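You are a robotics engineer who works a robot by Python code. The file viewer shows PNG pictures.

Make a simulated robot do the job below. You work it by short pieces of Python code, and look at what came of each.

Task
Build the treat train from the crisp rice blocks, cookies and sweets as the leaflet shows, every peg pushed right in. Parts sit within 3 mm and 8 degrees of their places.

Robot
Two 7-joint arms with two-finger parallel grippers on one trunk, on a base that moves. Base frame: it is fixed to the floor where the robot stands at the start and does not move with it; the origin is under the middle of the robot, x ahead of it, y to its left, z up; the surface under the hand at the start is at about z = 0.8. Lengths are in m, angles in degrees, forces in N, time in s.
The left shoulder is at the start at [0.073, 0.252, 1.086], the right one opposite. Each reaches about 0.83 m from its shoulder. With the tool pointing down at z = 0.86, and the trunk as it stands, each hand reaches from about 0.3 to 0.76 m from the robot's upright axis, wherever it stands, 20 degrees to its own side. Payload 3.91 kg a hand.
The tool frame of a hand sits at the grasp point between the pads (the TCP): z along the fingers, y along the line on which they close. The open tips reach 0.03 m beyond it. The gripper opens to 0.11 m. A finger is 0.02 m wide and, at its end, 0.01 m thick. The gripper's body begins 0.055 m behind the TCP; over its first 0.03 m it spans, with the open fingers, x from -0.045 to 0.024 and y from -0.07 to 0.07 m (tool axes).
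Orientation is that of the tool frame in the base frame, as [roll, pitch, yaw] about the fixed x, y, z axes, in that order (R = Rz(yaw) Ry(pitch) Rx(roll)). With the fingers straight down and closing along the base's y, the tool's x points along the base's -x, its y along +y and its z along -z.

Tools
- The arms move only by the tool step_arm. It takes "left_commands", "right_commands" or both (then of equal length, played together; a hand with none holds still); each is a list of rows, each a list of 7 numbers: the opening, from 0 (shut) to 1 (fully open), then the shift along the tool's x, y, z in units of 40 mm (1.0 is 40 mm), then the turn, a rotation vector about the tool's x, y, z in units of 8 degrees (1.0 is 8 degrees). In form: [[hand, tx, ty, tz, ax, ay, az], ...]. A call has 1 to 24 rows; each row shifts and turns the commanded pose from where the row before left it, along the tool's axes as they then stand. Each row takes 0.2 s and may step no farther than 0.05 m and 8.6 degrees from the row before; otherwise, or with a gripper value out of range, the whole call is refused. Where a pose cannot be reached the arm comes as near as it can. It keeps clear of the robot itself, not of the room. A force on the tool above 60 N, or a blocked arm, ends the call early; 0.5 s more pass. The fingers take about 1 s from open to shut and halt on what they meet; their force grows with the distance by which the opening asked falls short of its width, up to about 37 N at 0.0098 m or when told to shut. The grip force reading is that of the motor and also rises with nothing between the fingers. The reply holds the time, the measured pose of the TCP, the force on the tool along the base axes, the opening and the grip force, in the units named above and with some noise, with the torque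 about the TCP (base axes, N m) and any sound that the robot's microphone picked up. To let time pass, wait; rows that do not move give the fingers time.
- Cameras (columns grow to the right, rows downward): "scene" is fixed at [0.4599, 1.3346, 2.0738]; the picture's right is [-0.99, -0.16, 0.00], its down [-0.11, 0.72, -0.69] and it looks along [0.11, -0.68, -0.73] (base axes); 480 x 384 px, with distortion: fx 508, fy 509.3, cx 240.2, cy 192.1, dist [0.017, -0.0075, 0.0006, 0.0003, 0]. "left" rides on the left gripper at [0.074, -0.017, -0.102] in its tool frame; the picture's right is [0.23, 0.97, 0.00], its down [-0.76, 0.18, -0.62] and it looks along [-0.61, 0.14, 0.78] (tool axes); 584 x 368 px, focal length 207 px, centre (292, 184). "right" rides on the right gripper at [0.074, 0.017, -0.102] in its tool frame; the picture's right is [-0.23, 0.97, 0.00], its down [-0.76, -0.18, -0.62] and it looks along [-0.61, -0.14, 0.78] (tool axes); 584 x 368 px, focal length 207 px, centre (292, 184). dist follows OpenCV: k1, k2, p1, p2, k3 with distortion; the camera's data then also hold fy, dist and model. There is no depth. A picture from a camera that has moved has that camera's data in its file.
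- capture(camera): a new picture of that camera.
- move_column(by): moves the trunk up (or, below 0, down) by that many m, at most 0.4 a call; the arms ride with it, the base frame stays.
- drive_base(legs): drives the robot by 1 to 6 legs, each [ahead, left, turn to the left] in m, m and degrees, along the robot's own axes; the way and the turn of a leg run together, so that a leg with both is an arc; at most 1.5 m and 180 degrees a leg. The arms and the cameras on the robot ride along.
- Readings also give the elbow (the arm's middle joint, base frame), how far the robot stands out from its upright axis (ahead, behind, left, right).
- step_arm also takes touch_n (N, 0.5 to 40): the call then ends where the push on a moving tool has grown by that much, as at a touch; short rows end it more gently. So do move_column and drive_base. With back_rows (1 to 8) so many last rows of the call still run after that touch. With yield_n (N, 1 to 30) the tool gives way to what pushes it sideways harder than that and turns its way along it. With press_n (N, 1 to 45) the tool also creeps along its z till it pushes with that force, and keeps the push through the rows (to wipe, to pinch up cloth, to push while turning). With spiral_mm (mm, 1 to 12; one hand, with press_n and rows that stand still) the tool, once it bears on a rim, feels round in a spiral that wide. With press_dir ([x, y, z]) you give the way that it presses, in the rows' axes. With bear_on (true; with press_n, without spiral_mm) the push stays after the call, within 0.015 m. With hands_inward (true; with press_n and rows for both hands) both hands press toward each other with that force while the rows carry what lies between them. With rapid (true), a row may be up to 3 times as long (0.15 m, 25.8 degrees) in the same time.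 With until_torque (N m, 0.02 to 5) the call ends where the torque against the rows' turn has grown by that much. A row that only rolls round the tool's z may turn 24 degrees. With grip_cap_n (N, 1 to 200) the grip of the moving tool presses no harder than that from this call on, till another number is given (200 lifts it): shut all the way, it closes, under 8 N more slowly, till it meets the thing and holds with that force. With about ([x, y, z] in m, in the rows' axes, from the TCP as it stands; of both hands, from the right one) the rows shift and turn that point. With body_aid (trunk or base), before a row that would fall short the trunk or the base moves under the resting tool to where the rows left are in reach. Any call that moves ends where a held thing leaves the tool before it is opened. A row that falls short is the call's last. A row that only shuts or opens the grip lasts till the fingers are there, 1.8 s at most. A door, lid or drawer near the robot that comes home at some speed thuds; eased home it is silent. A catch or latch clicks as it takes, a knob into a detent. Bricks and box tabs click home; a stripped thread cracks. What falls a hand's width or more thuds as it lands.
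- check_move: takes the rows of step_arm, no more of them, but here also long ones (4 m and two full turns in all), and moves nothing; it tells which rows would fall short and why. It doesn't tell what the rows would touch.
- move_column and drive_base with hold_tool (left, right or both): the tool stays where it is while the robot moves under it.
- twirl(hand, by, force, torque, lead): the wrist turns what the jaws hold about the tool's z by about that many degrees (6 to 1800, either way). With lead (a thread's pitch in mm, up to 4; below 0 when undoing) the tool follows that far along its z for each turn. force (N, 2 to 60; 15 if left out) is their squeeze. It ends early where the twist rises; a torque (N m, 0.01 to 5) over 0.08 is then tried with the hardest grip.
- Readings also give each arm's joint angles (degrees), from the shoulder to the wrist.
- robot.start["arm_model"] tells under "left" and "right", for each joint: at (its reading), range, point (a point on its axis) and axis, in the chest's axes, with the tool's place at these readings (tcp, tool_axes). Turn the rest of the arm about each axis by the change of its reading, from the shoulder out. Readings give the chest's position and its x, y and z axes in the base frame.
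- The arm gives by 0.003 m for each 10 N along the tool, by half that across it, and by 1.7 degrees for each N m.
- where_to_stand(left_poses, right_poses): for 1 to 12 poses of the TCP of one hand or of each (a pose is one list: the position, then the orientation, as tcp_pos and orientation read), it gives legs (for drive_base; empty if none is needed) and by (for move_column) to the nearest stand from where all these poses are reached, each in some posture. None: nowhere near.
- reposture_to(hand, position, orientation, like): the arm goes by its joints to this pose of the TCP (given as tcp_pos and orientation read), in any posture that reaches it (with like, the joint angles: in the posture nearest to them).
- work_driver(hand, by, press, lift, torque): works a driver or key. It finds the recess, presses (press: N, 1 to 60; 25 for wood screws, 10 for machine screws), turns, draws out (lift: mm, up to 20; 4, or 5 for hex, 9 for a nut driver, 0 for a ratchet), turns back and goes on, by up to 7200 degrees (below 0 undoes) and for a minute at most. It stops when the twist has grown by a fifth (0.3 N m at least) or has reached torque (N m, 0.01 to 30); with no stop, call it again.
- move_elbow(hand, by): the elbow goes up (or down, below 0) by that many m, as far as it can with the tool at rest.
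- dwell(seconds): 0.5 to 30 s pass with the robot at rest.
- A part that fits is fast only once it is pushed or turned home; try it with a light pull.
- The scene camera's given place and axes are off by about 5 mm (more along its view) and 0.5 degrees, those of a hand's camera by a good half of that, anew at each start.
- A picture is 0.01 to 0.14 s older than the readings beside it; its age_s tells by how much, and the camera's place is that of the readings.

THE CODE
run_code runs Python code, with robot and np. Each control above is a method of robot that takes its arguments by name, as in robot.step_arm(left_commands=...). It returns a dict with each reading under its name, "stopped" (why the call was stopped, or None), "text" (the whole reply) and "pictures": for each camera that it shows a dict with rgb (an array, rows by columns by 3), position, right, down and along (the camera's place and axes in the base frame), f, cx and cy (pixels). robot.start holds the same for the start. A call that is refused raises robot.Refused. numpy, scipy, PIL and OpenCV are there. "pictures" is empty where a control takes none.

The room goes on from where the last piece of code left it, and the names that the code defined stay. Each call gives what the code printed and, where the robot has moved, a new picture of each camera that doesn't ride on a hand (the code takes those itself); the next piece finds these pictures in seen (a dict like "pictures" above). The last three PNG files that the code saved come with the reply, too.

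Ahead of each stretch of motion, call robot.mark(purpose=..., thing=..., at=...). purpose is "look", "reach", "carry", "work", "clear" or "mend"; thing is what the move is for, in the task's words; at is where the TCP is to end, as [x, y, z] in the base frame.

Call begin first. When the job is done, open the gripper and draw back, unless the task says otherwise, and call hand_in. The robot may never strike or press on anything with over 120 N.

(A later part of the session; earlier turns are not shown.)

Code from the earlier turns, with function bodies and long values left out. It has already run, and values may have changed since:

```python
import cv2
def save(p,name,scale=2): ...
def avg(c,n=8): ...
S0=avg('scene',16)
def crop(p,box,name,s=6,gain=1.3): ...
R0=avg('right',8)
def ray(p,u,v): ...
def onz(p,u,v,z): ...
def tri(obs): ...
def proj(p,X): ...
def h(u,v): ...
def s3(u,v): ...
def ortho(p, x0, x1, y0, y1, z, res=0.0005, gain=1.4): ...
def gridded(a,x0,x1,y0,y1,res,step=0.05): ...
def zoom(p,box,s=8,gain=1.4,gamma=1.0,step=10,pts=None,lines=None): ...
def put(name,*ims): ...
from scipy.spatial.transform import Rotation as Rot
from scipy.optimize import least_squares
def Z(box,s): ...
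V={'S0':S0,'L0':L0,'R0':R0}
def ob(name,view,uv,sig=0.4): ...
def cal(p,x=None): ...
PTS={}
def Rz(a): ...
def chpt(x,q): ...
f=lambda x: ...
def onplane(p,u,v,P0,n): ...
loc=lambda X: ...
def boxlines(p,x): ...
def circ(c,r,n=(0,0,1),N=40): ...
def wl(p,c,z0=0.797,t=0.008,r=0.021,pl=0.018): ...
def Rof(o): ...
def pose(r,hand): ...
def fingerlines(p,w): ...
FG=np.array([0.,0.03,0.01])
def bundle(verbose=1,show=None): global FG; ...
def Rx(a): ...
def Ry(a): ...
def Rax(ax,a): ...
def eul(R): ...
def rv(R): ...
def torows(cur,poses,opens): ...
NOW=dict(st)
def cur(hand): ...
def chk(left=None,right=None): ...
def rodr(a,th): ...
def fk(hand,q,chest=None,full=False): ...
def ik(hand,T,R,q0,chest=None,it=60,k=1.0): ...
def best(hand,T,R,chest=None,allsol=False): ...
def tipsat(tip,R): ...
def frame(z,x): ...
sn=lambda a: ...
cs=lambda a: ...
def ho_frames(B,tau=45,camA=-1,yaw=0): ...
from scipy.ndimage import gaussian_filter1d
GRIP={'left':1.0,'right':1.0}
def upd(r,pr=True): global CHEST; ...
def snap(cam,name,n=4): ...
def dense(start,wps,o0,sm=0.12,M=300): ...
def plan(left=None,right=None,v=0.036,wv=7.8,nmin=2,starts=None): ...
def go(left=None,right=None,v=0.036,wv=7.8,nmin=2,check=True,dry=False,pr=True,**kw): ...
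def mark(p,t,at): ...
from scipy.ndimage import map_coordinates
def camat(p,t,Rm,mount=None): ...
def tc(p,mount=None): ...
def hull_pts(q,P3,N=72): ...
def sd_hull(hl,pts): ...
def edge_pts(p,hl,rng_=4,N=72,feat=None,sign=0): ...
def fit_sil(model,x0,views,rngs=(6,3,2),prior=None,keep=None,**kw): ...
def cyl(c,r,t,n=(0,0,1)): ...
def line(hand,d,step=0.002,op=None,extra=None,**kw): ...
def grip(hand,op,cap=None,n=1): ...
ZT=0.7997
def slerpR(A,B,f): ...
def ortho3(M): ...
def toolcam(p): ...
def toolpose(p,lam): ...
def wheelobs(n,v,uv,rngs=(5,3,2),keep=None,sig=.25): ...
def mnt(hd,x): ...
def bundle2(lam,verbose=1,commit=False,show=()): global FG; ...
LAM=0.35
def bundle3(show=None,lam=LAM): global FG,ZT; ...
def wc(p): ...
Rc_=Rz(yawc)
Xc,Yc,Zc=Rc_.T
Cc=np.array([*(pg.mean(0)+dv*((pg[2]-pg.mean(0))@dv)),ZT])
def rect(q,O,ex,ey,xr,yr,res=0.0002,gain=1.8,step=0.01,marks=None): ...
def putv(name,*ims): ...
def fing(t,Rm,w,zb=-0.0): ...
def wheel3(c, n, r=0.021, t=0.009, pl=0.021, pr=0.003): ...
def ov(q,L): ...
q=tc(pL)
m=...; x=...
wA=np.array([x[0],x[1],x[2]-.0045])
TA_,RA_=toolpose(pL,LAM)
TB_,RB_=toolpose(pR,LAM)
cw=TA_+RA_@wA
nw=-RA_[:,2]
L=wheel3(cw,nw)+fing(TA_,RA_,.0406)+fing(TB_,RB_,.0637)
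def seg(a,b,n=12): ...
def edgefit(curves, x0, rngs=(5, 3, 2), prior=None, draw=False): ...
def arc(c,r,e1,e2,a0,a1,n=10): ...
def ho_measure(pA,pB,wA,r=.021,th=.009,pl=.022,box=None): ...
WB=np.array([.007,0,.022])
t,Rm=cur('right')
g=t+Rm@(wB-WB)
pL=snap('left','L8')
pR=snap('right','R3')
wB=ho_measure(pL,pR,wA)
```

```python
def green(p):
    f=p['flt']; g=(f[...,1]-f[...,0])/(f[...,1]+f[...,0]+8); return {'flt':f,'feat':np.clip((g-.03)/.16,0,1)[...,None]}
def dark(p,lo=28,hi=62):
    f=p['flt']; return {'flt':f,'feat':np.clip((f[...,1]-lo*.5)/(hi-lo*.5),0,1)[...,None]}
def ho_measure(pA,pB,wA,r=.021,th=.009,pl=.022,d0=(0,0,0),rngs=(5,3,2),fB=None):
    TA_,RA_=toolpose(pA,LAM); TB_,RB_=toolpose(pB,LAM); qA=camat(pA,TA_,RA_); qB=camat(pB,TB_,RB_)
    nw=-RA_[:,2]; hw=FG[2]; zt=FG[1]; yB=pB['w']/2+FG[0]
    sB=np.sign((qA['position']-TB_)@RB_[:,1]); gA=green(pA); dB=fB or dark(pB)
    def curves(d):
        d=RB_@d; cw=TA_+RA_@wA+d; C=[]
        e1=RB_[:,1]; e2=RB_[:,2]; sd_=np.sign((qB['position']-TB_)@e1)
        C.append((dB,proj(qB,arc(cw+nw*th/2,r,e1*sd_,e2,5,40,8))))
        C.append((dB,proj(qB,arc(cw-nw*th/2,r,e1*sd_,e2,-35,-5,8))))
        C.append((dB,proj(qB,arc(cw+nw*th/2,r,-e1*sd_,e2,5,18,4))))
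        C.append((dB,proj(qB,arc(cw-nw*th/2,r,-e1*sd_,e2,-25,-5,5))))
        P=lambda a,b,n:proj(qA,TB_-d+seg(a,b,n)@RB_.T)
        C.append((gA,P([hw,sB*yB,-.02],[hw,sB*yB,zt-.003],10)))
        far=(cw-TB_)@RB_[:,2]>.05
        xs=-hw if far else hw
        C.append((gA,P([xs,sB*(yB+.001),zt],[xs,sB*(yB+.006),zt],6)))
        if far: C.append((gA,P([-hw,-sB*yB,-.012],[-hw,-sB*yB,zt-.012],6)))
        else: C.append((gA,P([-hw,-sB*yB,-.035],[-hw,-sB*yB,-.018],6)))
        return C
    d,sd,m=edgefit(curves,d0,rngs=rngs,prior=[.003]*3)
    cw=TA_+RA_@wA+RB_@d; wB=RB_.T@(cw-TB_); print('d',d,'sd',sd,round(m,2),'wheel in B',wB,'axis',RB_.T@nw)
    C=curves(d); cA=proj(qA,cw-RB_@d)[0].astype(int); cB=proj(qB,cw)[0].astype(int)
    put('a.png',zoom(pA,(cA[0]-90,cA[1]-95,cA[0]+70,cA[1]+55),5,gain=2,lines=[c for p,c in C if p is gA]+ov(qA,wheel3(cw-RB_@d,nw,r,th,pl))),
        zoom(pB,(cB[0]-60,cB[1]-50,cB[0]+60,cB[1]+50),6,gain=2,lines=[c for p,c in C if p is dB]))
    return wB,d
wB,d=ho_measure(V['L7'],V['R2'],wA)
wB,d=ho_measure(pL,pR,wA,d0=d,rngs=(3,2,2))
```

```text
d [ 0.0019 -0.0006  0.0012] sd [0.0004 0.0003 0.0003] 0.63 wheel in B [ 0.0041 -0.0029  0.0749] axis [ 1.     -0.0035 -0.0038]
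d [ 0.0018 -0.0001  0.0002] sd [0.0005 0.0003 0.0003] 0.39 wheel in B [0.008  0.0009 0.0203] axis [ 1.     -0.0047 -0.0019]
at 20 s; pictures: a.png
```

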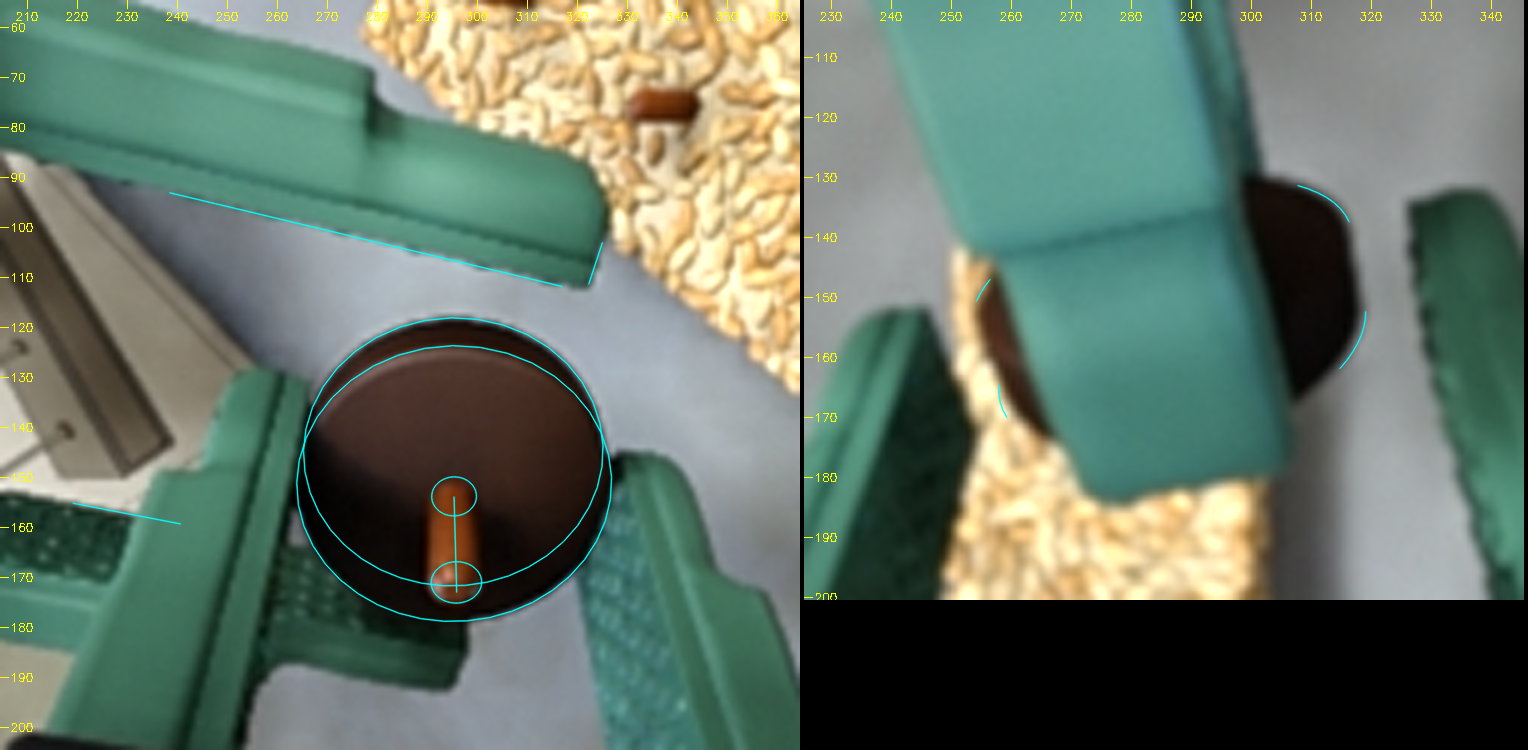

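```python
import itertools
def hboxes(hand,w):
    cy=-.019 if hand=='left' else .019; B=[]
    for s_ in(-1,1):
        B.append(([0,s_*(w/2+.0055),.0165],[.01,.0055,.0135])); B.append(([0,s_*(w/2+.0095),-.026],[.0115,.0095,.029]))
    B+=[([0,0,-.0825],[.024,.07,.0275]),([-.035,0,-.1],[.012,.04,.028]),([0,0,-.175],[.04,.04,.065]),([.083,cy,-.113],[.02,.02,.02]),([.055,cy/2,-.132],[.025,.025,.012])]
    return [(np.array(c),np.array(hf)) for c,hf in B]
def bpts(c,hf):
    g=[np.linspace(-k,k,max(2,int(np.ceil(2*k/.012))+1)) for k in hf]; P=np.array(list(itertools.product(*g)))
    return c+P[(np.abs(np.abs(P)-hf)<1e-9).sum(1)>=2]
def sdbox(P,c,hf,Rm=np.eye(3)):
    d=np.abs((P-c)@Rm)-hf; return np.linalg.norm(np.maximum(d,0),axis=1)+np.minimum(d.max(1),0)
HELD={'left':[],'right':[]}
OBST={}
def setobst():
    OBST['chassis']=(Cc+.0155*Zc,np.array([.086,.027,.0155]),Rc_); OBST['cpegs']=(Cc+.04*Zc-.013*Xc,np.array([.06,.003,.01]),Rc_)
setobst()
def ob_(n,xy,hx,hy,hh,yaw=0): OBST[n]=(np.array([xy[0],xy[1],ZT+hh/2]),np.array([hx,hy,hh/2]),Rz(yaw))
for n in('w2','w3','w4'): ob_(n,PTS[n],.02,.02,.009); ob_(n+'p',PTS[n],.003,.003,.031)
ob_('green',PTS['green'],.011,.011,.022); ob_('red',(.655,.455),.011,.011,.022); ob_('marsh',(.662,.222),.013,.013,.03); ob_('lamp',(.6005,.481),.011,.011,.026)
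ob_('cab',(.587,.2),.028,.028,.068); ob_('roof',(.4116,.188),.031,.031,.008,27); ob_('boiler',(.665,-.02),.05,.024,.058,-70); ob_('tray',(.548,.325),.082,.068,.032,-4); ob_('marble',(.795,.255),.035,.16,.045,-6)
def clear(pl,wd=None,skip=(),every=1):
    N=len(next(iter(pl.values()))[0]); res={}
    for i in list(range(0,N,every))+[N-1]:
        S={}
        for hd in('left','right'):
            t,Rm=pl[hd][0][i] if hd in pl else cur(hd)
            w=(pl[hd][1][i]*.11 if hd in pl else GRIP[hd]*.11)
            if w<1e-3: w=NOW[hd+'_gripper_width']
            B=hboxes(hd,w); S[hd]=(t,Rm,B+HELD[hd],t+np.vstack([bpts(*b) for b in B+HELD[hd]])@Rm.T)
        def put_(k,v):
            if k not in res or v<res[k][0]: res[k]=(v,i)
        for a,b in(('left','right'),('right','left')):
            t,Rm,B,_=S[b]; put_('hands',min(sdbox(S[a][3],t+Rm@c,hf,Rm).min() for c,hf in B))
        for hd in pl:
            put_(hd[0]+'-table',S[hd][3][:,2].min()-ZT)
            for n,o in OBST.items():
                if n not in skip: put_(hd[0]+'-'+n,sdbox(S[hd][3],*o).min())
    print({k:(round(v*1000),i) for k,(v,i) in res.items() if v<.025 or k=='hands'})
def leafbox():
    a=tri([(wc(V['L6']),*h(209,75)),(wc(S0),*s3(833,385))])[0]; b=tri([(wc(R0),*h(111,338)),(wc(S0),*s3(912,213))])[0]
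    return a,b,tri([(wc(V['L7']),*h(317,58)),(wc(S0),*s3(912,213))]),tri([(wc(R0),*h(-10,625)),(wc(S0),*s3(826,36))])
print(leafbox())
t,Rm=cur('right'); dd=wB-np.array([.0072,0,.0222])
mark('work','cookie wheel 1',t)
r=upd(robot.step_arm(right_commands=[[0.44]+(dd/.04).tolist()+[0,0,0],[0,0,0,0,0,0,0]],grip_cap_n=30)); GRIP['right']=0
pL=snap('left','L9');pR=snap('right','R4')
wB,d=ho_measure(pL,pR,wA,d0=d,rngs=(2,2))
```

```text
(array([ 0.5707, -0.231 ,  0.8037]), array([ 0.4994, -0.6458,  0.8068]), (array([ 0.5003, -0.6491,  0.8048]), [0.9, 0.9]), (array([ 0.6414, -0.6525,  1.0692]), [0.4, 0.4]))
l [0.4799, -0.0648, 0.9397] [-135.1, 0.1, -180.0] F [0.6, 0.2, -0.1] w 0.0406 21.9 q [108, 24, -77, 103, -89, 57, -105]
r [0.4785, -0.1035, 0.9318] [-179.8, -45.0, 89.8] F [0.2, -0.5, -0.4] w 0.0401 29.1 q [113, 51, -83, 113, -69, 54, -36]
  > right joints allow a turn about the tool's z of: [260.0, -140.0]
d [ 0.0011 -0.0002  0.0004] sd [0.0005 0.0003 0.0004] 0.22 wheel in B [ 0.0067 -0.0002  0.0226] axis [ 1.     -0.0045 -0.0019]
at 21 s; pictures: scene, a.png
```

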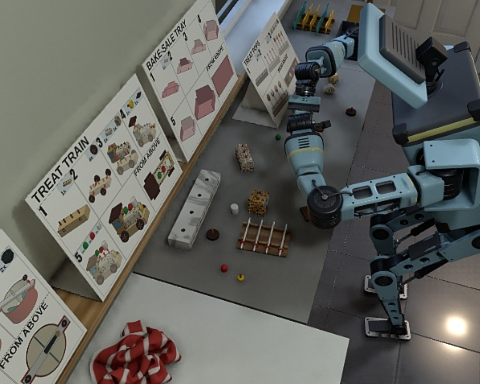

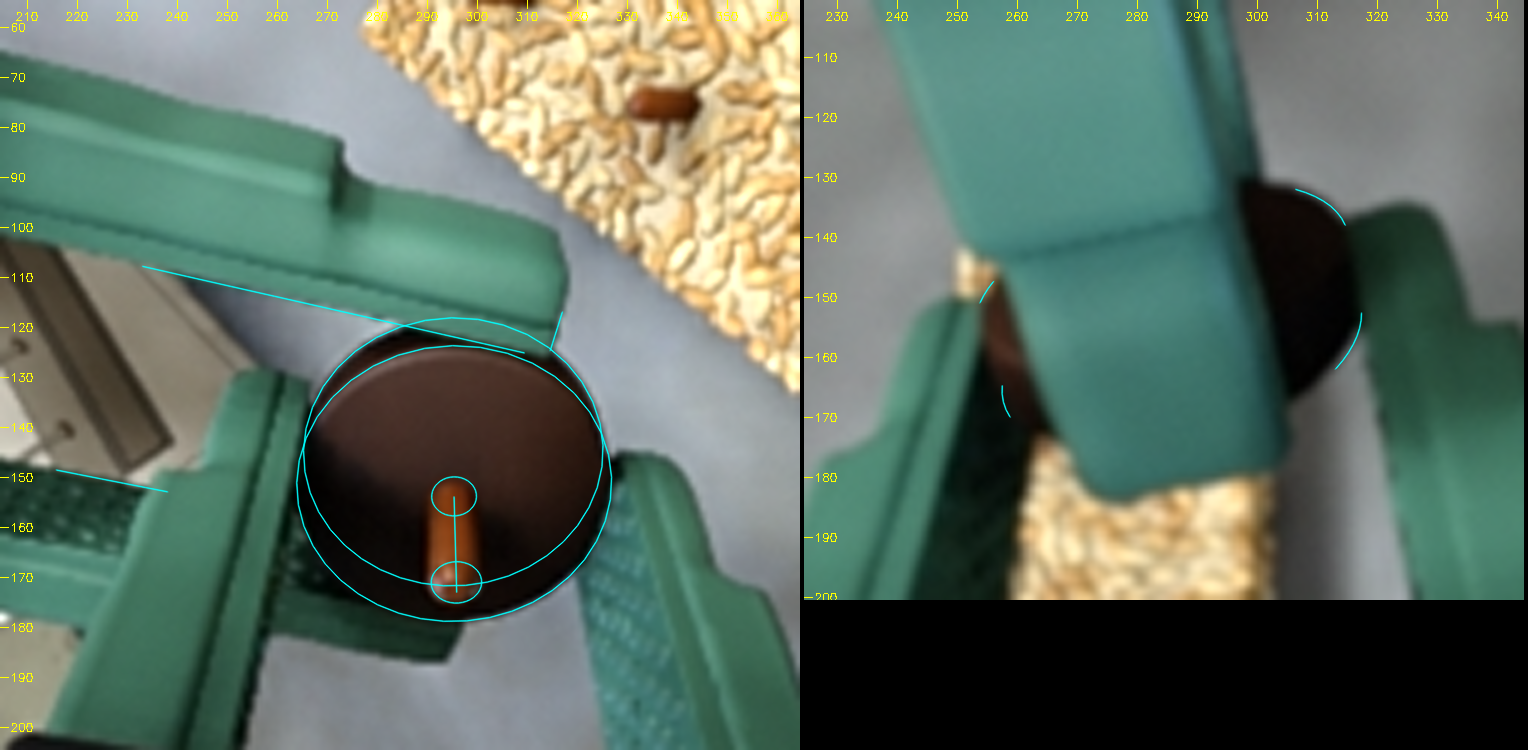

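```python
a=np.array([.571,-.231,ZT]); b=np.array([.4994,-.647,ZT]); c=np.array([.6414,-.6525,1.069])
e1=(b-a)/np.linalg.norm(b-a); e2=(c-b)-e1*((c-b)@e1); hh=np.linalg.norm(e2); e2/=hh; e3=np.cross(e1,e2)
OBST['leaf']=((a+b)/2+e2*hh/2,np.array([np.linalg.norm(b-a)/2,hh/2,.002]),np.stack([e1,e2,e3],1))
HX=.0527;HZ=.0215;HY=.027
def hold_pose(A,al=30,x0=0.):
    sg=1 if A=='left' else -1
    R=frame(sg*Xc*sn(al)-Zc*cs(al),sg*Xc); tip=Cc+x0*Xc+(.0035+FG[2]*sn(al))*Zc
    return tip-R[:,2]*FG[1],R
def ins_pose(B,side,gap,wB,be=20,dz=0):
    sg=1 if B=='right' else -1
    R=frame(-sg*Xc*sn(be)-Zc*cs(be),-side*Yc); c=Cc+sg*HX*Xc+side*(HY+gap+.0045)*Yc+(HZ+dz)*Zc
    return c-R@wB,R
def wheelboxes(wB,r=.021,th=.009,pl=.022): return [(wB,np.array([th/2,r*.7,r*.7])),(wB,np.array([th/2,r*.3,r*.95])),(wB+[th/2+pl/2,0,0],np.array([pl/2,.003,.003]))]
HELD['right']=wheelboxes(wB)
tH,RH=hold_pose('left'); tI,RI=ins_pose('right',1,.028,wB,dz=.003)
tl,Rl=cur('left'); tr,Rr=cur('right')
GRIP['left']=.55
wl_=[(tl-Rl[:,2]*.04,Rl,.6),(tH-RH[:,2]*.075+[0,.01,0],slerpR(Rl,RH,.9),.72),(tH-RH[:,2]*.04,RH,.72)]
wr_=[(tr-Rr[:,0]*.02,Rr),(tI+[0.005,-.005,.04],slerpR(Rr,RI,.9)),(tI,RI)]
pl=go(left=wl_,right=wr_,dry=True); clear(pl)
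pl2=plan(left=[(tH,RH)],right=[(tI,RI)],starts={'left':wl_[-1][:2],'right':wr_[-1][:2]}); GRIP['left']=0
print(chk(left=[w[:2] for w in wl_]+[(tH,RH),(tH,RH)],right=[w[:2] for w in wr_]+[(tI,RI),ins_pose('right',1,0,wB)]))
```

```text
14 rows: every row is in reach
{'hands': (23, 0), 'l-chassis': (14, 13), 'r-table': (4, 13), 'r-chassis': (6, 13)}
every row is in reach
at 21 s; pictures: scene
```

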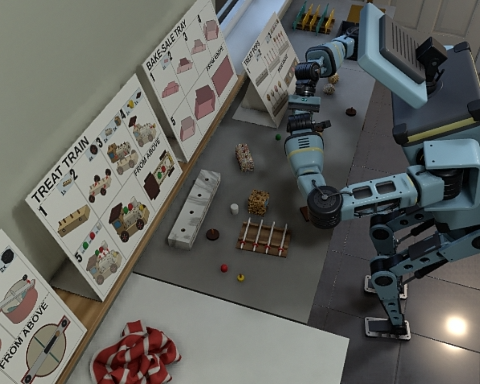

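```python
tI,RI=ins_pose('right',1,.030,wB,dz=.005)
wr_=[(tr-Rr[:,0]*.02,Rr),(tI+[0.005,-.005,.04],slerpR(Rr,RI,.9)),(tI,RI)]
mark('carry','cookie wheel 1',tI)
grip('left',.52)
go(left=wl_,right=wr_)
pL=snap('left','L10');pR=snap('right','R5')
def chassis3(C=None,Rm=None):
    C=Cc if C is None else C; Rm=Rc_ if Rm is None else Rm
    L=[np.array([[-.085,-HY,.031],[.085,-HY,.031],[.085,HY,.031],[-.085,HY,.031],[-.085,-HY,.031]])]
    for x in PEGX: L+=[np.array([[x,0,.031],[x,0,.049]]),circ([x,0,.047],.0025),circ([x,0,.031],.0025)]
    for sx in(-1,1):
        for sy in(-1,1): L.append(circ([sx*HX,sy*HY,HZ],.006,(0,1,0)))
    return [C+l@Rm.T for l in L]
PEGX=[-.0699,-.0438,0,.0437]
TB_,RB_=toolpose(pR,LAM); L=chassis3()+wheel3(TB_+RB_@wB,RB_[:,0],pl=.022)
put('a.png',zoom(pL,(130,0,450,230),4,gain=1.6,lines=ov(wc(pL),L)))
put('b.png',zoom(pR,(150,0,470,230),4,gain=1.6,lines=ov(wc(pR),L)))
```

```text
l [0.4776, -0.0635, 0.9393] [-135.1, 0.1, 179.9] F [0.5, 0.1, -0.5] w 0.0572 0.2 q [108, 24, -77, 104, -89, 56, -105]
r [0.4786, -0.1034, 0.9318] [-179.9, -45.0, 89.8] F [0.6, 0.0, 0.3] w 0.0401 28.5 q [113, 51, -83, 113, -69, 54, -36]
  > left joints allow a turn about the tool's z of: [60.0, -280.0]
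l [0.4469, -0.0819, 0.8706] [179.9, -30.2, -100.2] F [0.0, -0.4, -0.2] w 0.0792 0.0 q [109, 16, -86, 99, -91, 64, -20]
r [0.4982, -0.1889, 0.8514] [159.9, 0.2, 169.7] F [0.6, 0.4, 0.3] w 0.0401 28.5 q [110, 52, -87, 110, -90, 69, -114]
  > left joints allow a turn about the tool's z of: [150.0, -190.0]
  > right joints allow a turn about the tool's z of: [280.0, -50.0]
at 25 s; pictures: scene, a.png, b.png
```

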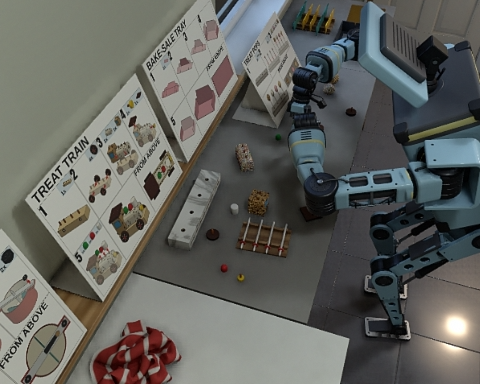

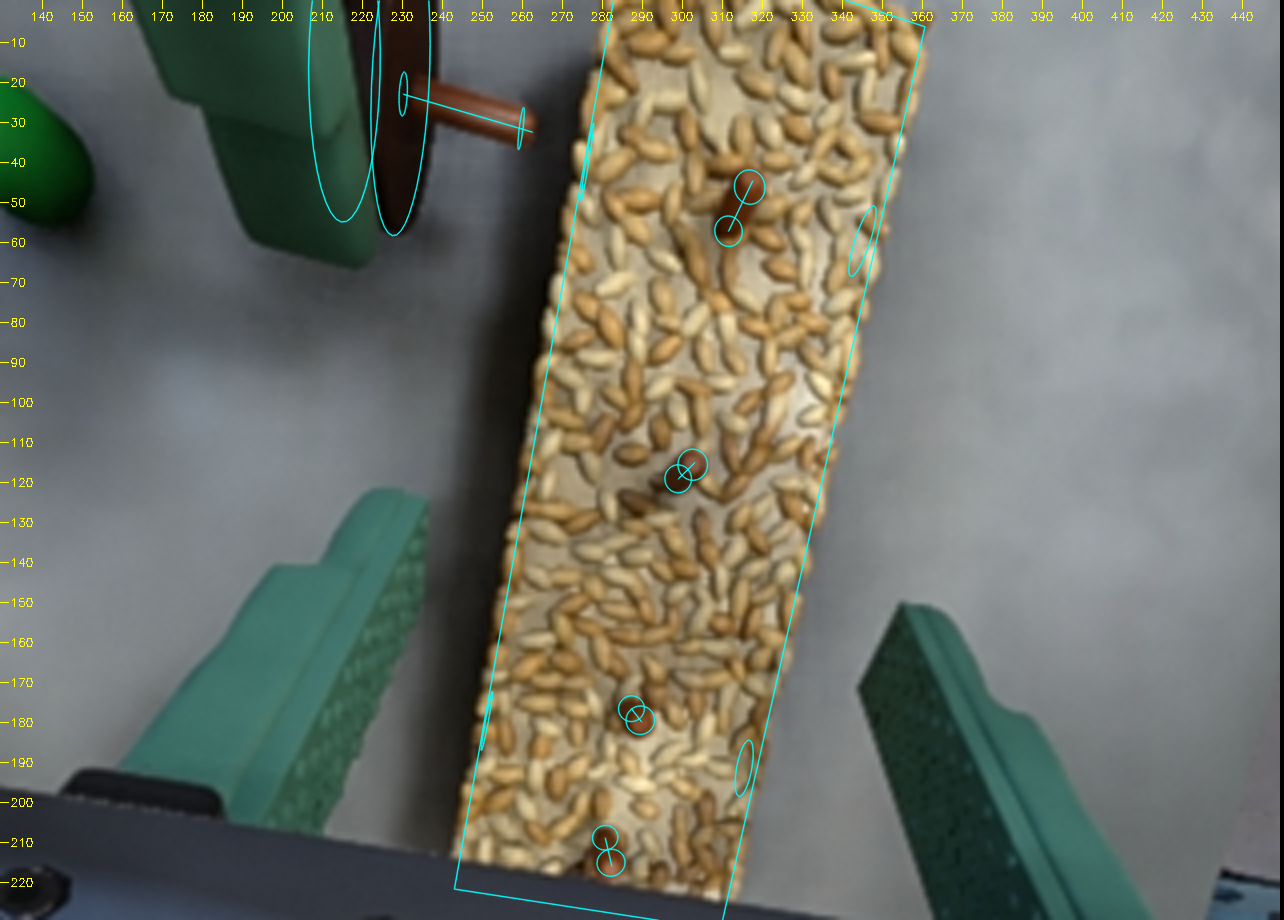

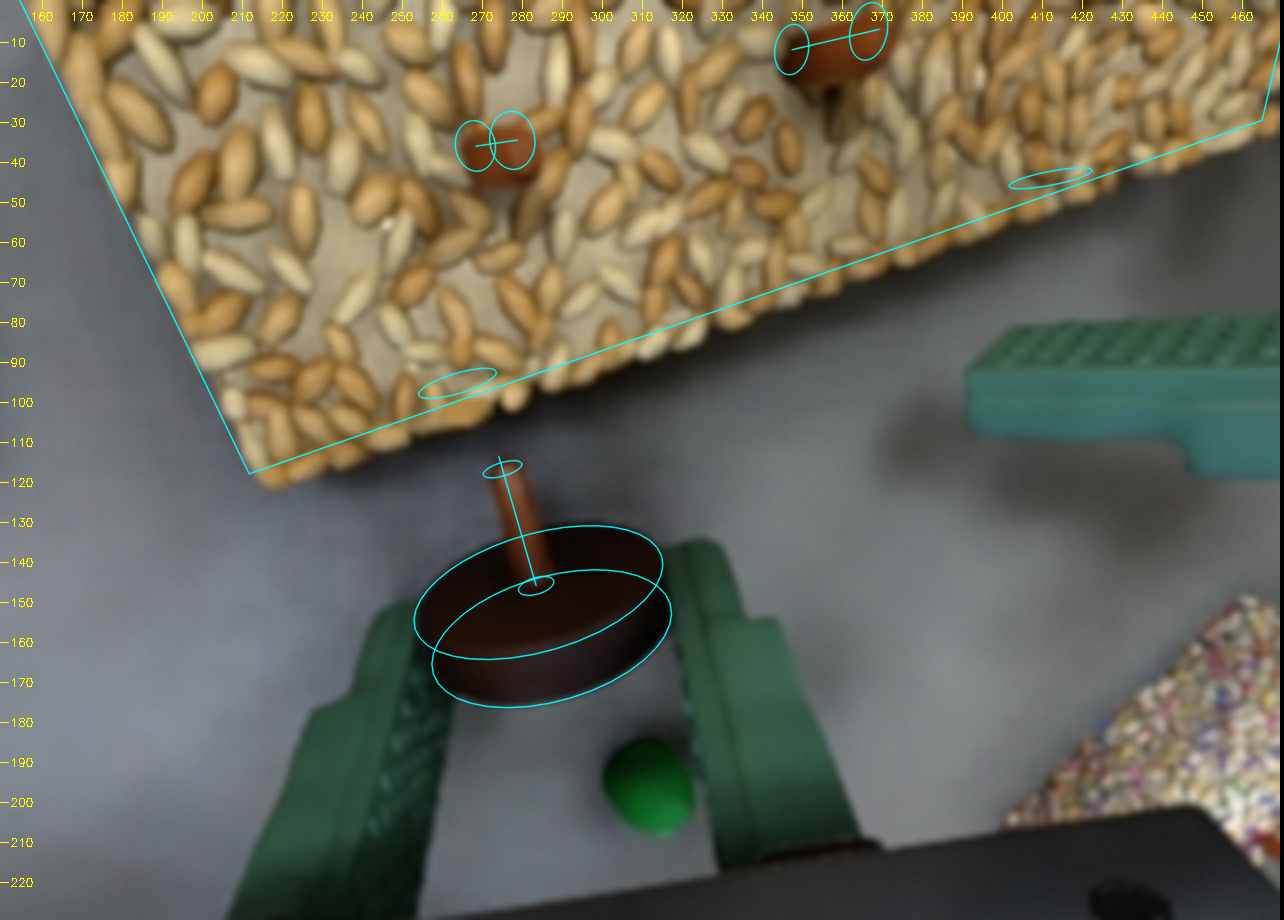

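```python
from scipy.ndimage import gaussian_filter
from scipy.optimize import minimize
def gray(p):
    f=p['flt']; return np.log(f[...,2]*.6+f[...,1]*.4+6)
def validmask(p):
    f=p['flt']; return ((f[...,0]>f[...,1]*1.02)&(f[...,0]>f[...,2]*1.08)&(f[...,1]>f[...,0]*.58)&(f[...,0]>25)).astype(float)
class Tex:
    def __init__(s,q,O,Rm,xr,yr,res=.0005,excl=None,mask=validmask):
        s.res=res; X,Y=np.meshgrid(np.arange(xr[0],xr[1],res),np.arange(yr[0],yr[1],res)); s.shape=X.shape
        s.P=np.stack([X.ravel(),Y.ravel(),0*X.ravel()],1); s.maskf=mask
        s.ex=np.ones(X.shape) if excl is None else excl(X,Y).astype(float)
        s.g,s.m=s.samp(q,O,Rm,gray(q),mask(q))
    def samp(s,q,O,Rm,G,M):
        uv=proj(q,O+s.P@Rm.T); c=[uv[:,1],uv[:,0]]
        return map_coordinates(G,c,order=1,mode='nearest').reshape(s.shape),(map_coordinates(M,c,order=1,cval=0).reshape(s.shape)>.7)*s.ex
    def hp(s,g,m,s1):
        f=lambda k:gaussian_filter(g*m,k/s.res)/(gaussian_filter(m,k/s.res)+1e-3)
        return f(s1)-f(max(.004,3*s1))
    def align(s,q,O,Rm,free=(0,1,2,5),search=.004,sig=(.0012,.0007)):
        G=gray(q);M=s.maskf(q); x=np.zeros(6)
        def P_(x): return O+Rm@x[:3],Rm@Rot.from_rotvec(x[3:]).as_matrix()
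        def ncc(x,s1,ref):
            g,m=s.samp(q,*P_(x),G,M); w=m*s.m; a=s.hp(g,m,s1)*w; b=ref*w
            return (a*b).sum()/np.sqrt((a*a).sum()*(b*b).sum()+1e-9)
        if search:
            g,m=s.samp(q,O,Rm,G,M); a=s.hp(g,m,sig[0])*m; b=s.hp(s.g,s.m,sig[0])*s.m; k=int(search/s.res)
            cc=cv2.matchTemplate(np.pad(a,k).astype(np.float32),b.astype(np.float32),cv2.TM_CCORR); iy,ix=np.unravel_index(cc.argmax(),cc.shape); x[0]=(ix-k)*s.res;x[1]=(iy-k)*s.res
        sc=np.array([.001]*3+[.015]*3)[list(free)]
        for s1 in sig:
            ref=s.hp(s.g,s.m,s1); g,m=s.samp(q,*P_(x),G,M); w=m*s.m; x0=x.copy()
            def f(y):
                z=x0.copy(); z[list(free)]+=y*sc; g,_=s.samp(q,*P_(z),G,M); a=(s.hp(g,m,s1))[w>0]; b=ref[w>0]
                return a/a.std()-b/b.std()
            o=least_squares(f,np.zeros(len(free)),diff_step=None,jac=lambda y:np.stack([(f(y+.1*e)-f(y-.1*e))/.2 for e in np.eye(len(free))],1),max_nfev=12,loss='soft_l1'); x[list(free)]+=o.x*sc
        return P_(x)+(x,round(1-(o.fun**2).mean()/2,2),int(w.sum()))
def nopeg(X,Y): return np.min([np.hypot(X-x,Y) for x in PEGX],0)>.0065
TOP=.031
TX=Tex(wc(pL),Cc+TOP*Zc,Rc_,(-.078,.083),(-.025,.025),excl=nopeg)
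for v in('L7','R1','R2','R5'):
    o=TX.align(wc(V[v]),Cc+TOP*Zc,Rc_); print(v,o[2]*1000,o[3:])
putv('a.png',*[rect(wc(V[v]),Cc+TOP*Zc,Xc,Yc,(-.1,.1),(-.04,.04),.00014,gain=1.5,marks=[(x,0,.003) for x in PEGX]) for v in('L10','L7')])
```

```text
L7 [ 1.9655  0.6322 -1.6157  0.      0.     -0.4802] (np.float64(0.71), 29253)
R1 [ 0.3487  0.6474 -1.0609  0.      0.     -3.6783] (np.float64(0.51), 26070)
R2 [-0.9138 -1.3491 -4.5269  0.      0.     -0.9802] (np.float64(0.42), 22167)
R5 [-1.8866  1.4113 -0.4857  0.      0.      0.6126] (np.float64(0.64), 18119)
at 25 s; pictures: a.png
```

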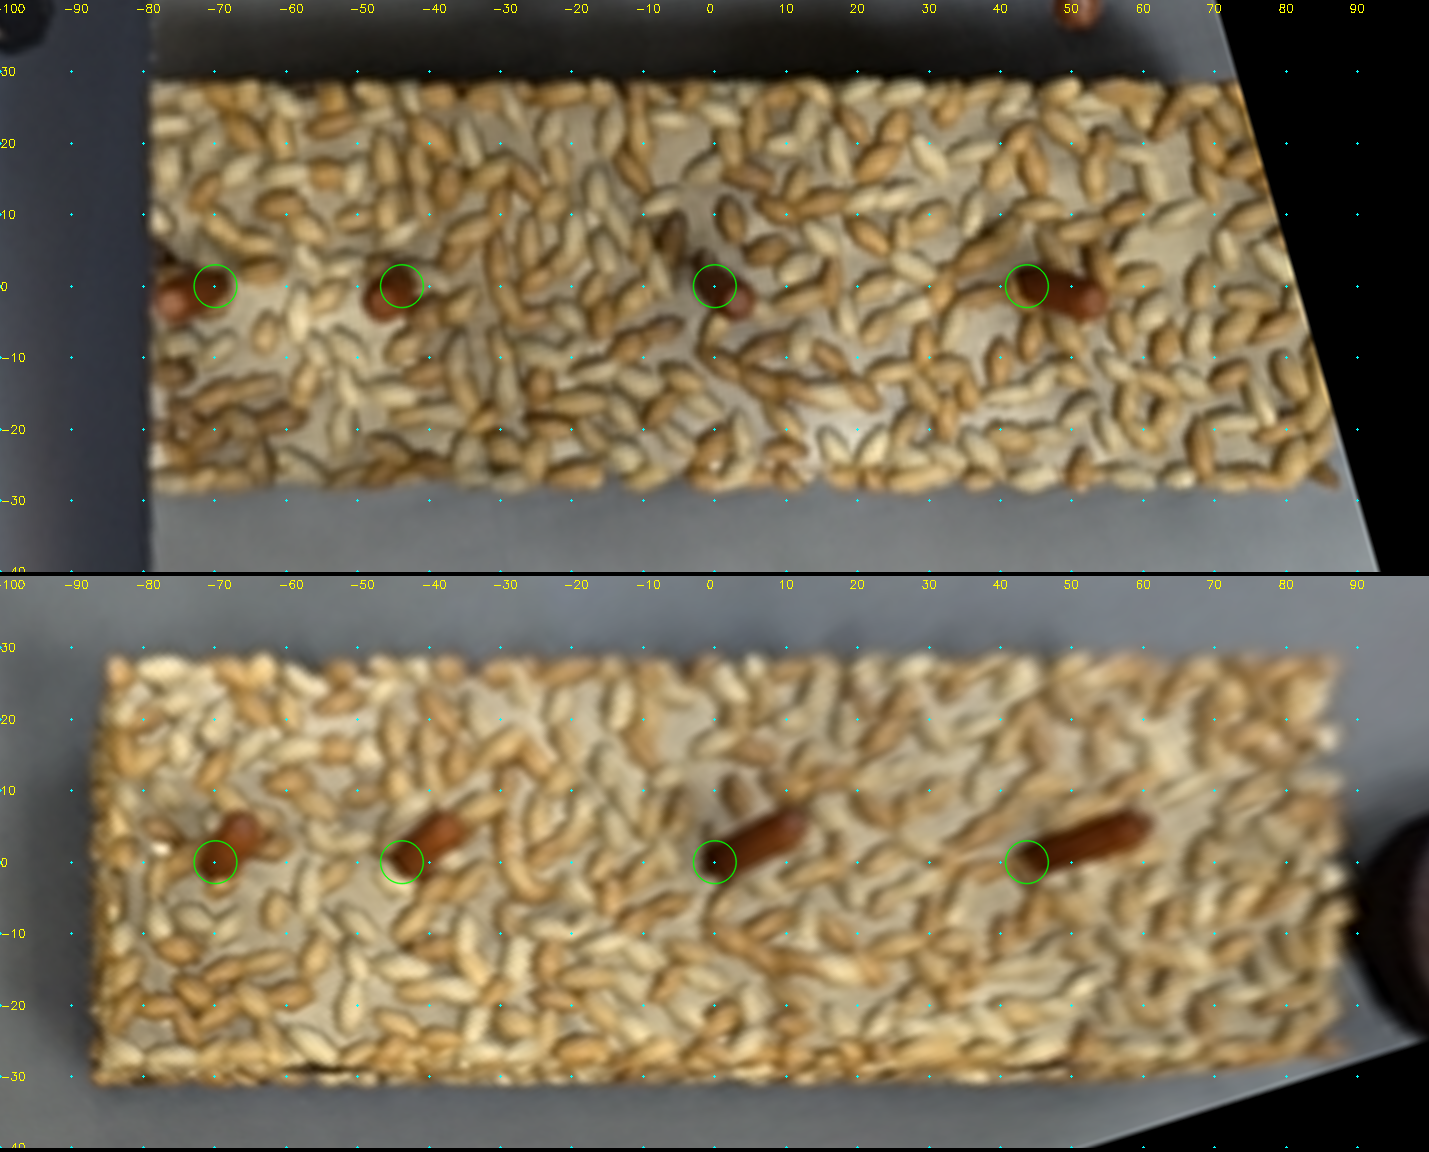

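```python
q=wc(pL); q=dict(q); q['position']=q['position']-[0,0,.0008]
TX=Tex(q,Cc+TOP*Zc,Rc_,(-.078,.083),(-.025,.025),excl=nopeg)
def truepose(hand):
    p=robot.capture(camera=hand)['pictures'][hand]; p['cam']=hand; p['poses']={hand:cur(hand)}; return toolpose(p,LAM)
def cmd(hand,T,R):
    t,Rm=cur(hand); t1,R1=truepose(hand); return t+(T-t1),R@R1.T@Rm
def chassis_from(p,search=.004,free=(0,1,2,5)):
    O,Rm,x,c,n=TX.align(wc(p),Cc+TOP*Zc,Rc_,free=free,search=search); print(' chassis from',p['cam'],np.round(x[:3]*1000,1),round(np.degrees(x[5]),2),c,n); return O-TOP*Rm[:,2],Rm
mark('reach','chassis block',tH)
go(left=[cmd('left',tH,RH)+(.62,)],v=.02)
grip('left',0,cap=35)
pL=snap('left','L11');pR=snap('right','R6')
CL=chassis_from(pL); CR=chassis_from(pR)
TB_,RB_=toolpose(pR,LAM); print('wheel in chassis (R cam)',CR[1].T@(TB_+RB_@wB-CR[0]),CR[1].T@RB_[:,0])
L=chassis3(*CR)+wheel3(TB_+RB_@wB,RB_[:,0],pl=.021)
put('b.png',zoom(pR,(190,0,400,200),6,gain=1.8,lines=ov(wc(pR),L)))
save(pL,'a.png')
```

```text
l [0.4447, -0.1059, 0.8324] [179.9, -30.2, -100.2] F [-0.3, 0.6, -0.1] w 0.068 0.1 q [106, 12, -88, 94, -94, 61, -20]
r [0.4983, -0.1889, 0.8515] [159.8, 0.1, 169.6] F [0.2, 0.2, 0.1] w 0.0401 28.6 q [110, 52, -87, 110, -90, 69, -114]
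  > left joints allow a turn about the tool's z of: [150.0, -190.0]
l [0.4446, -0.1058, 0.8324] [179.9, -30.2, -100.2] F [0.0, 0.3, 0.0] w 0.0556 36.9 q [106, 12, -88, 94, -94, 61, -20]
r [0.4982, -0.1889, 0.8514] [159.8, 0.1, 169.6] F [0.3, 0.2, 0.3] w 0.0401 28.4 q [110, 52, -87, 110, -90, 69, -114]
  > left joints allow a turn about the tool's z of: [150.0, -190.0]
 chassis from left [-0.2  1.6  0.1] -0.2 0.87 22950
 chassis from right [-1.3  2.9  0.3] -0.28 0.6 18742
wheel in chassis (R cam) [0.0522 0.0605 0.0292] [ 0.0032 -1.     -0.0024]
at 27 s; pictures: scene, b.png, a.png
```

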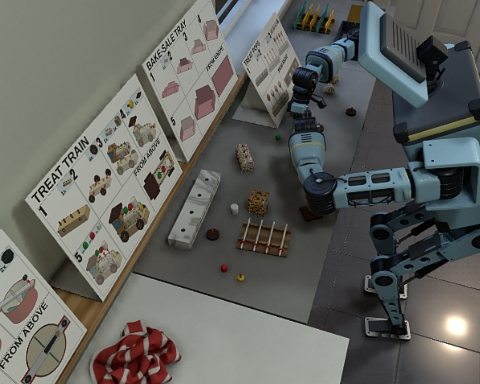

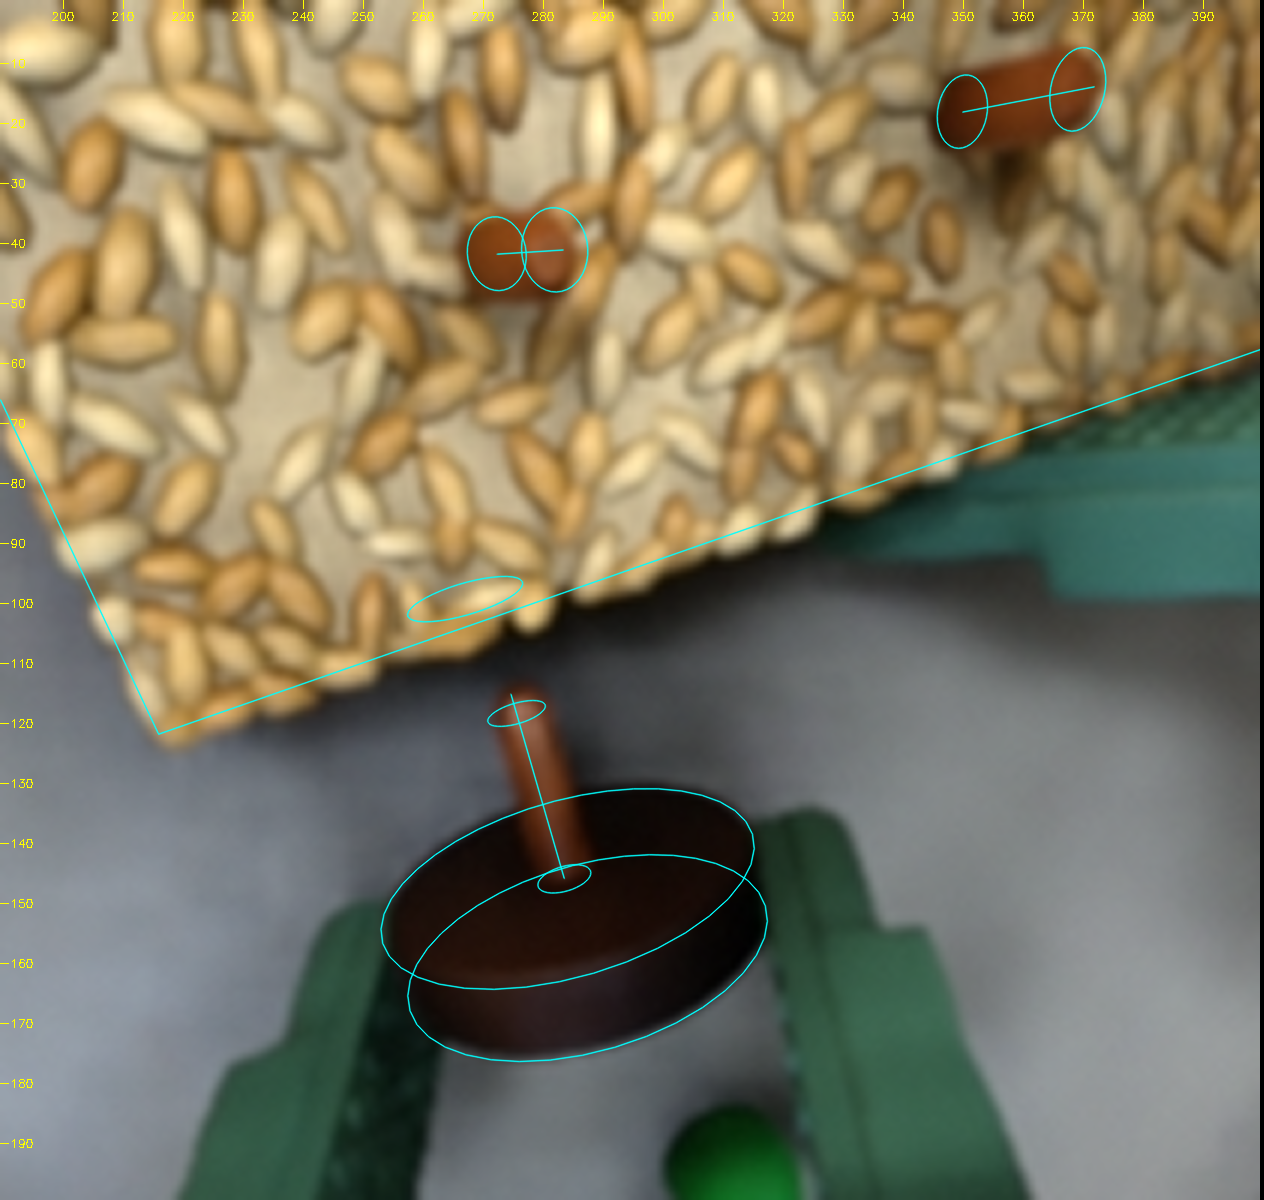

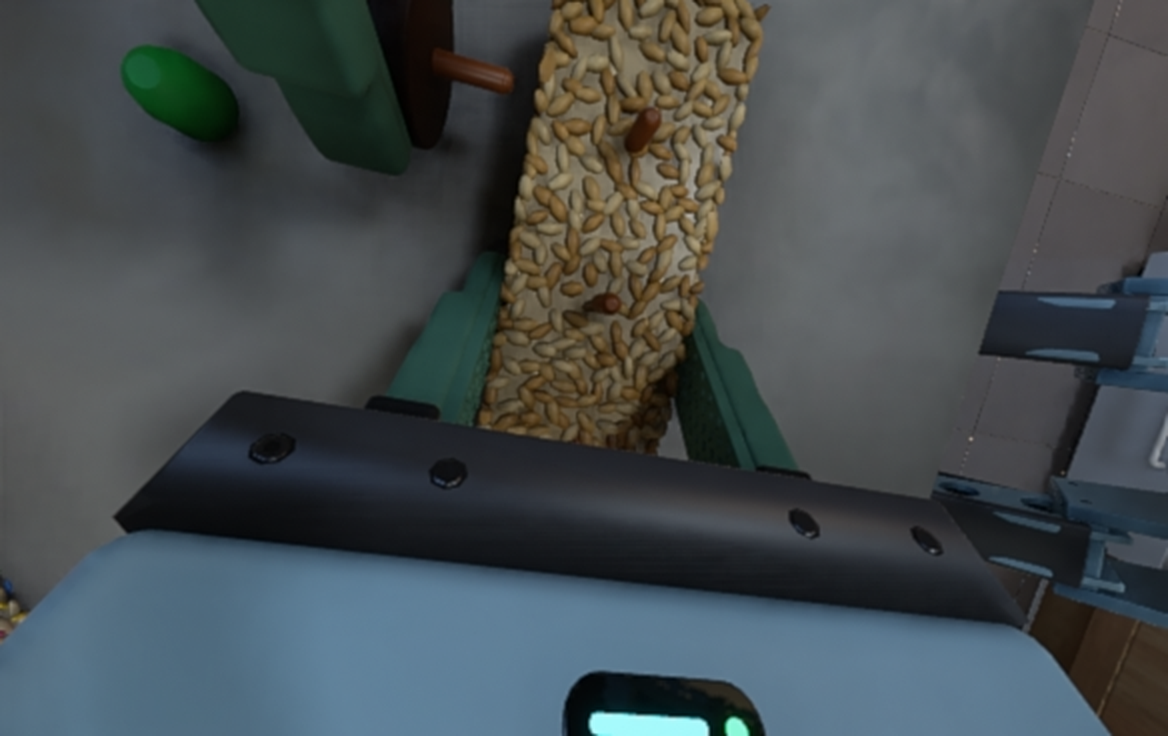

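```python
HY=.028
C1=chassis_from(V['R1'])
putv('a.png',rect(wc(V['R1']),C1[0]-HY*C1[1][:,1],C1[1][:,0],Zc,(-.1,.1),(-.01,.045),.00014,marks=[(-.0527,.022,.0065),(.0527,.022,.0065)]))
def inframe(q,C):
    q=dict(q); q['position']=C[1].T@(q['position']-C[0])
    for k in('right','down','along'): q[k]=C[1].T@q[k]
    return q
def pegfeat(p):
    f=p['flt']; return {'flt':f,'feat':np.clip(((f[...,0]-f[...,1])/(f[...,0]+f[...,1]+12)-.02)/.22,0,1)[...,None]}
def peg_curves(q,F,base,n,pr,s0,s1,N=8):
    C=[]; v=base+n*(s0+s1)/2-q['position']; e=np.cross(n,v); e/=np.linalg.norm(e)
    for sg in(-1,1): C.append((F,proj(q,seg(base+n*s0+sg*pr*e,base+n*s1+sg*pr*e,N))))
    return C
def ins_measure(pA,pB,CA,CB,wB,side,pl=.021):
    qA=inframe(wc(pA),CA); qB=inframe(wc(pB),CB); TB_,RB_=toolpose(pB,LAM)
    c0=CB[1].T@(TB_+RB_@wB-CB[0]); n0=CB[1].T@RB_[:,0]; FA,FB=pegfeat(pA),pegfeat(pB)
    def M(x):
        n=n0+np.array([x[2],0,x[3]]); n/=np.linalg.norm(n); return c0+np.array([x[0],0,x[1]]),n
    def curves(x):
        c,n=M(x); return peg_curves(qA,FA,c+n*.0045,n,x[4],.007,.017)+peg_curves(qB,FB,c+n*.0045,n,x[4],.003,.017)
    x,sd,m=edgefit(curves,[0,0,0,0,.003],rngs=(4,3,2),prior=[.0015,.0015,.02,.02,.0005]); c,n=M(x)
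    print('x',x,'sd',sd,round(m,2),'centre',c,'axis',n,'tip',c+n*(.0045+pl))
    cA=proj(qA,c+n*.015)[0].astype(int); cB=proj(qB,c+n*.01)[0].astype(int); W3=wheel3(c,n,pl=pl); H=chassis3(np.zeros(3),np.eye(3))
    bx=lambda c:(max(0,c[0]-50),max(0,c[1]-45),c[0]+50,max(0,c[1]-45)+90)
    put('b.png',zoom(pA,bx(cA),7,gain=2,lines=[k for p,k in curves(x) if p is FA]+ov(qA,W3[:3]+H[-4:])),zoom(pB,bx(cB),7,gain=2,lines=[k for p,k in curves(x) if p is FB]+ov(qB,W3[:3]+H[-4:])))
    return c,n
c,n=ins_measure(pL,pR,CL,CR,wB,1)
```

```text
chassis from right [ 0.5 -0.  -0. ] -0.21 0.52 26052
x [-0.0011 -0.0004  0.0033 -0.0018  0.0029] sd [0.0005 0.0008 0.0209 0.0204 0.0001] 0.24 centre [0.0511 0.0605 0.0287] axis [ 0.0065 -1.     -0.0042] tip [0.0513 0.035  0.0286]
at 27 s; pictures: a.png, b.png
```

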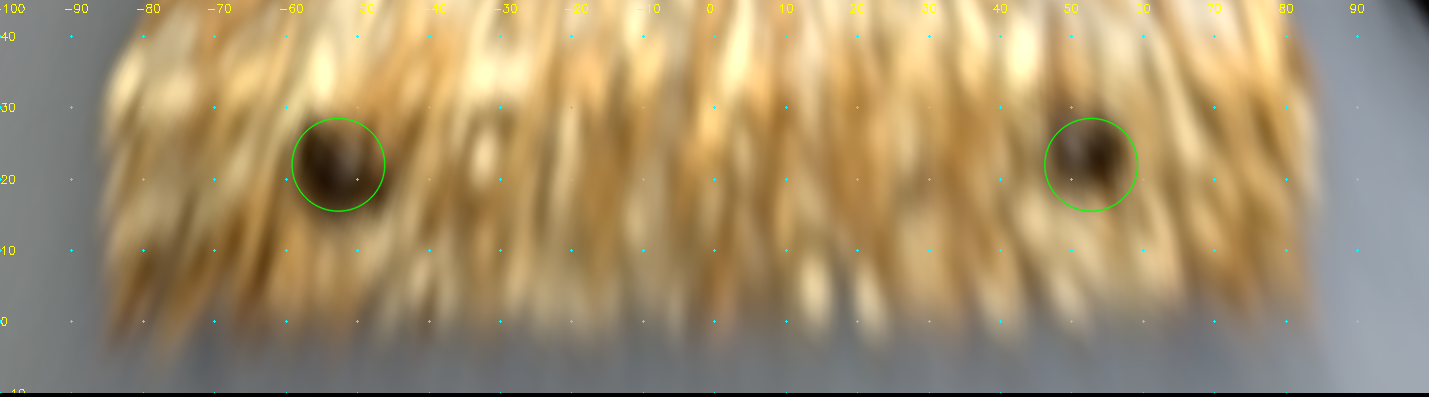

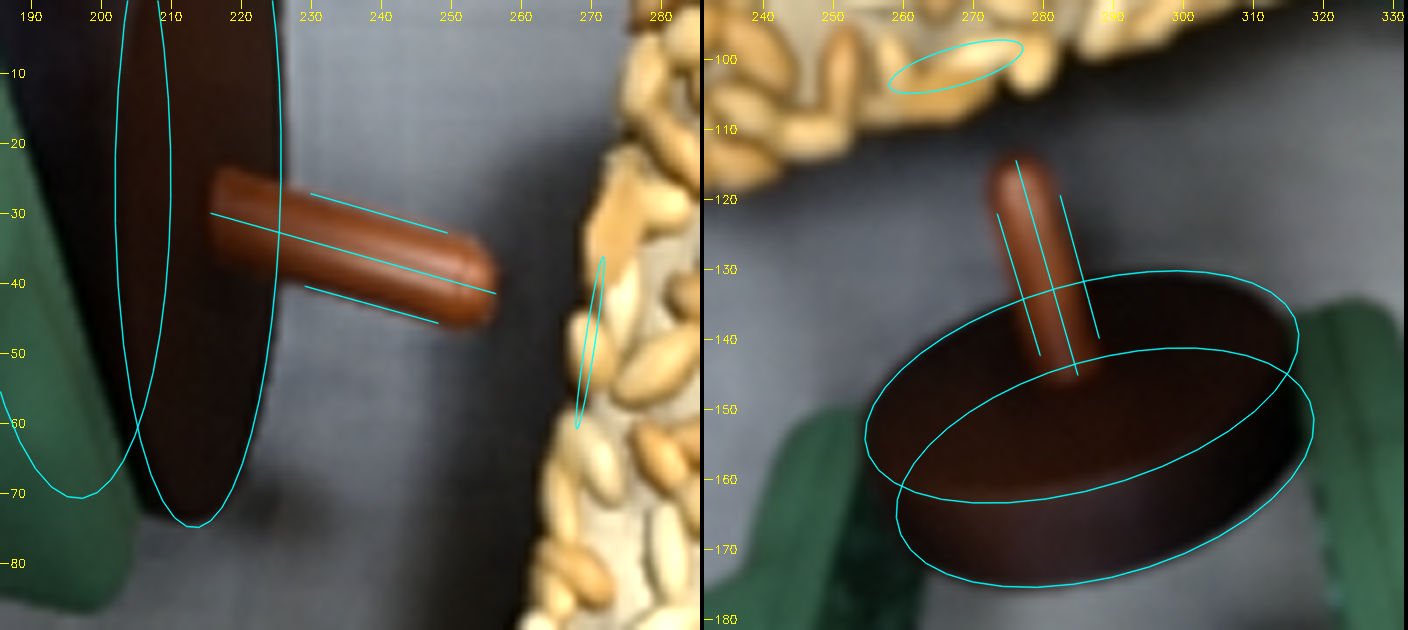

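```python
HZ=.022
tip=c+n*.0255; dC=np.array([HX-.0516,.0312-tip[1],HZ-tip[2]])
t,Rm=cur('right'); mark('carry','cookie wheel 1',t+CR[1]@dC)
line('right',CR[1]@dC,step=.004)
pL=snap('left','L12');pR=snap('right','R7')
CL=chassis_from(pL); CR=chassis_from(pR)
c,n=ins_measure(pL,pR,CL,CR,wB,1)
```

```text
l [0.4446, -0.1059, 0.8324] [179.9, -30.2, -100.2] F [-0.2, -0.8, -0.2] w 0.0556 36.6 q [106, 12, -88, 94, -94, 61, -20]
r [0.4934, -0.1898, 0.8426] [159.8, 0.1, 169.6] F [0.0, 0.5, -1.6] w 0.0401 28.5 q [109, 53, -87, 111, -91, 68, -113]
  > right joints allow a turn about the tool's z of: [280.0, -50.0]
 chassis from left [-0.1  1.6  0.1] -0.21 0.87 22951
 chassis from right [-1.1  2.5 -0.6] -0.28 0.58 20124
x [-0.0008 -0.0005 -0.0002 -0.0014  0.0032] sd [0.0004 0.0006 0.0194 0.0204 0.0002] 0.32 centre [0.0533 0.0562 0.0209] axis [ 0.0035 -1.     -0.0039] tip [0.0534 0.0307 0.0208]
at 28 s; pictures: scene, b.png
```

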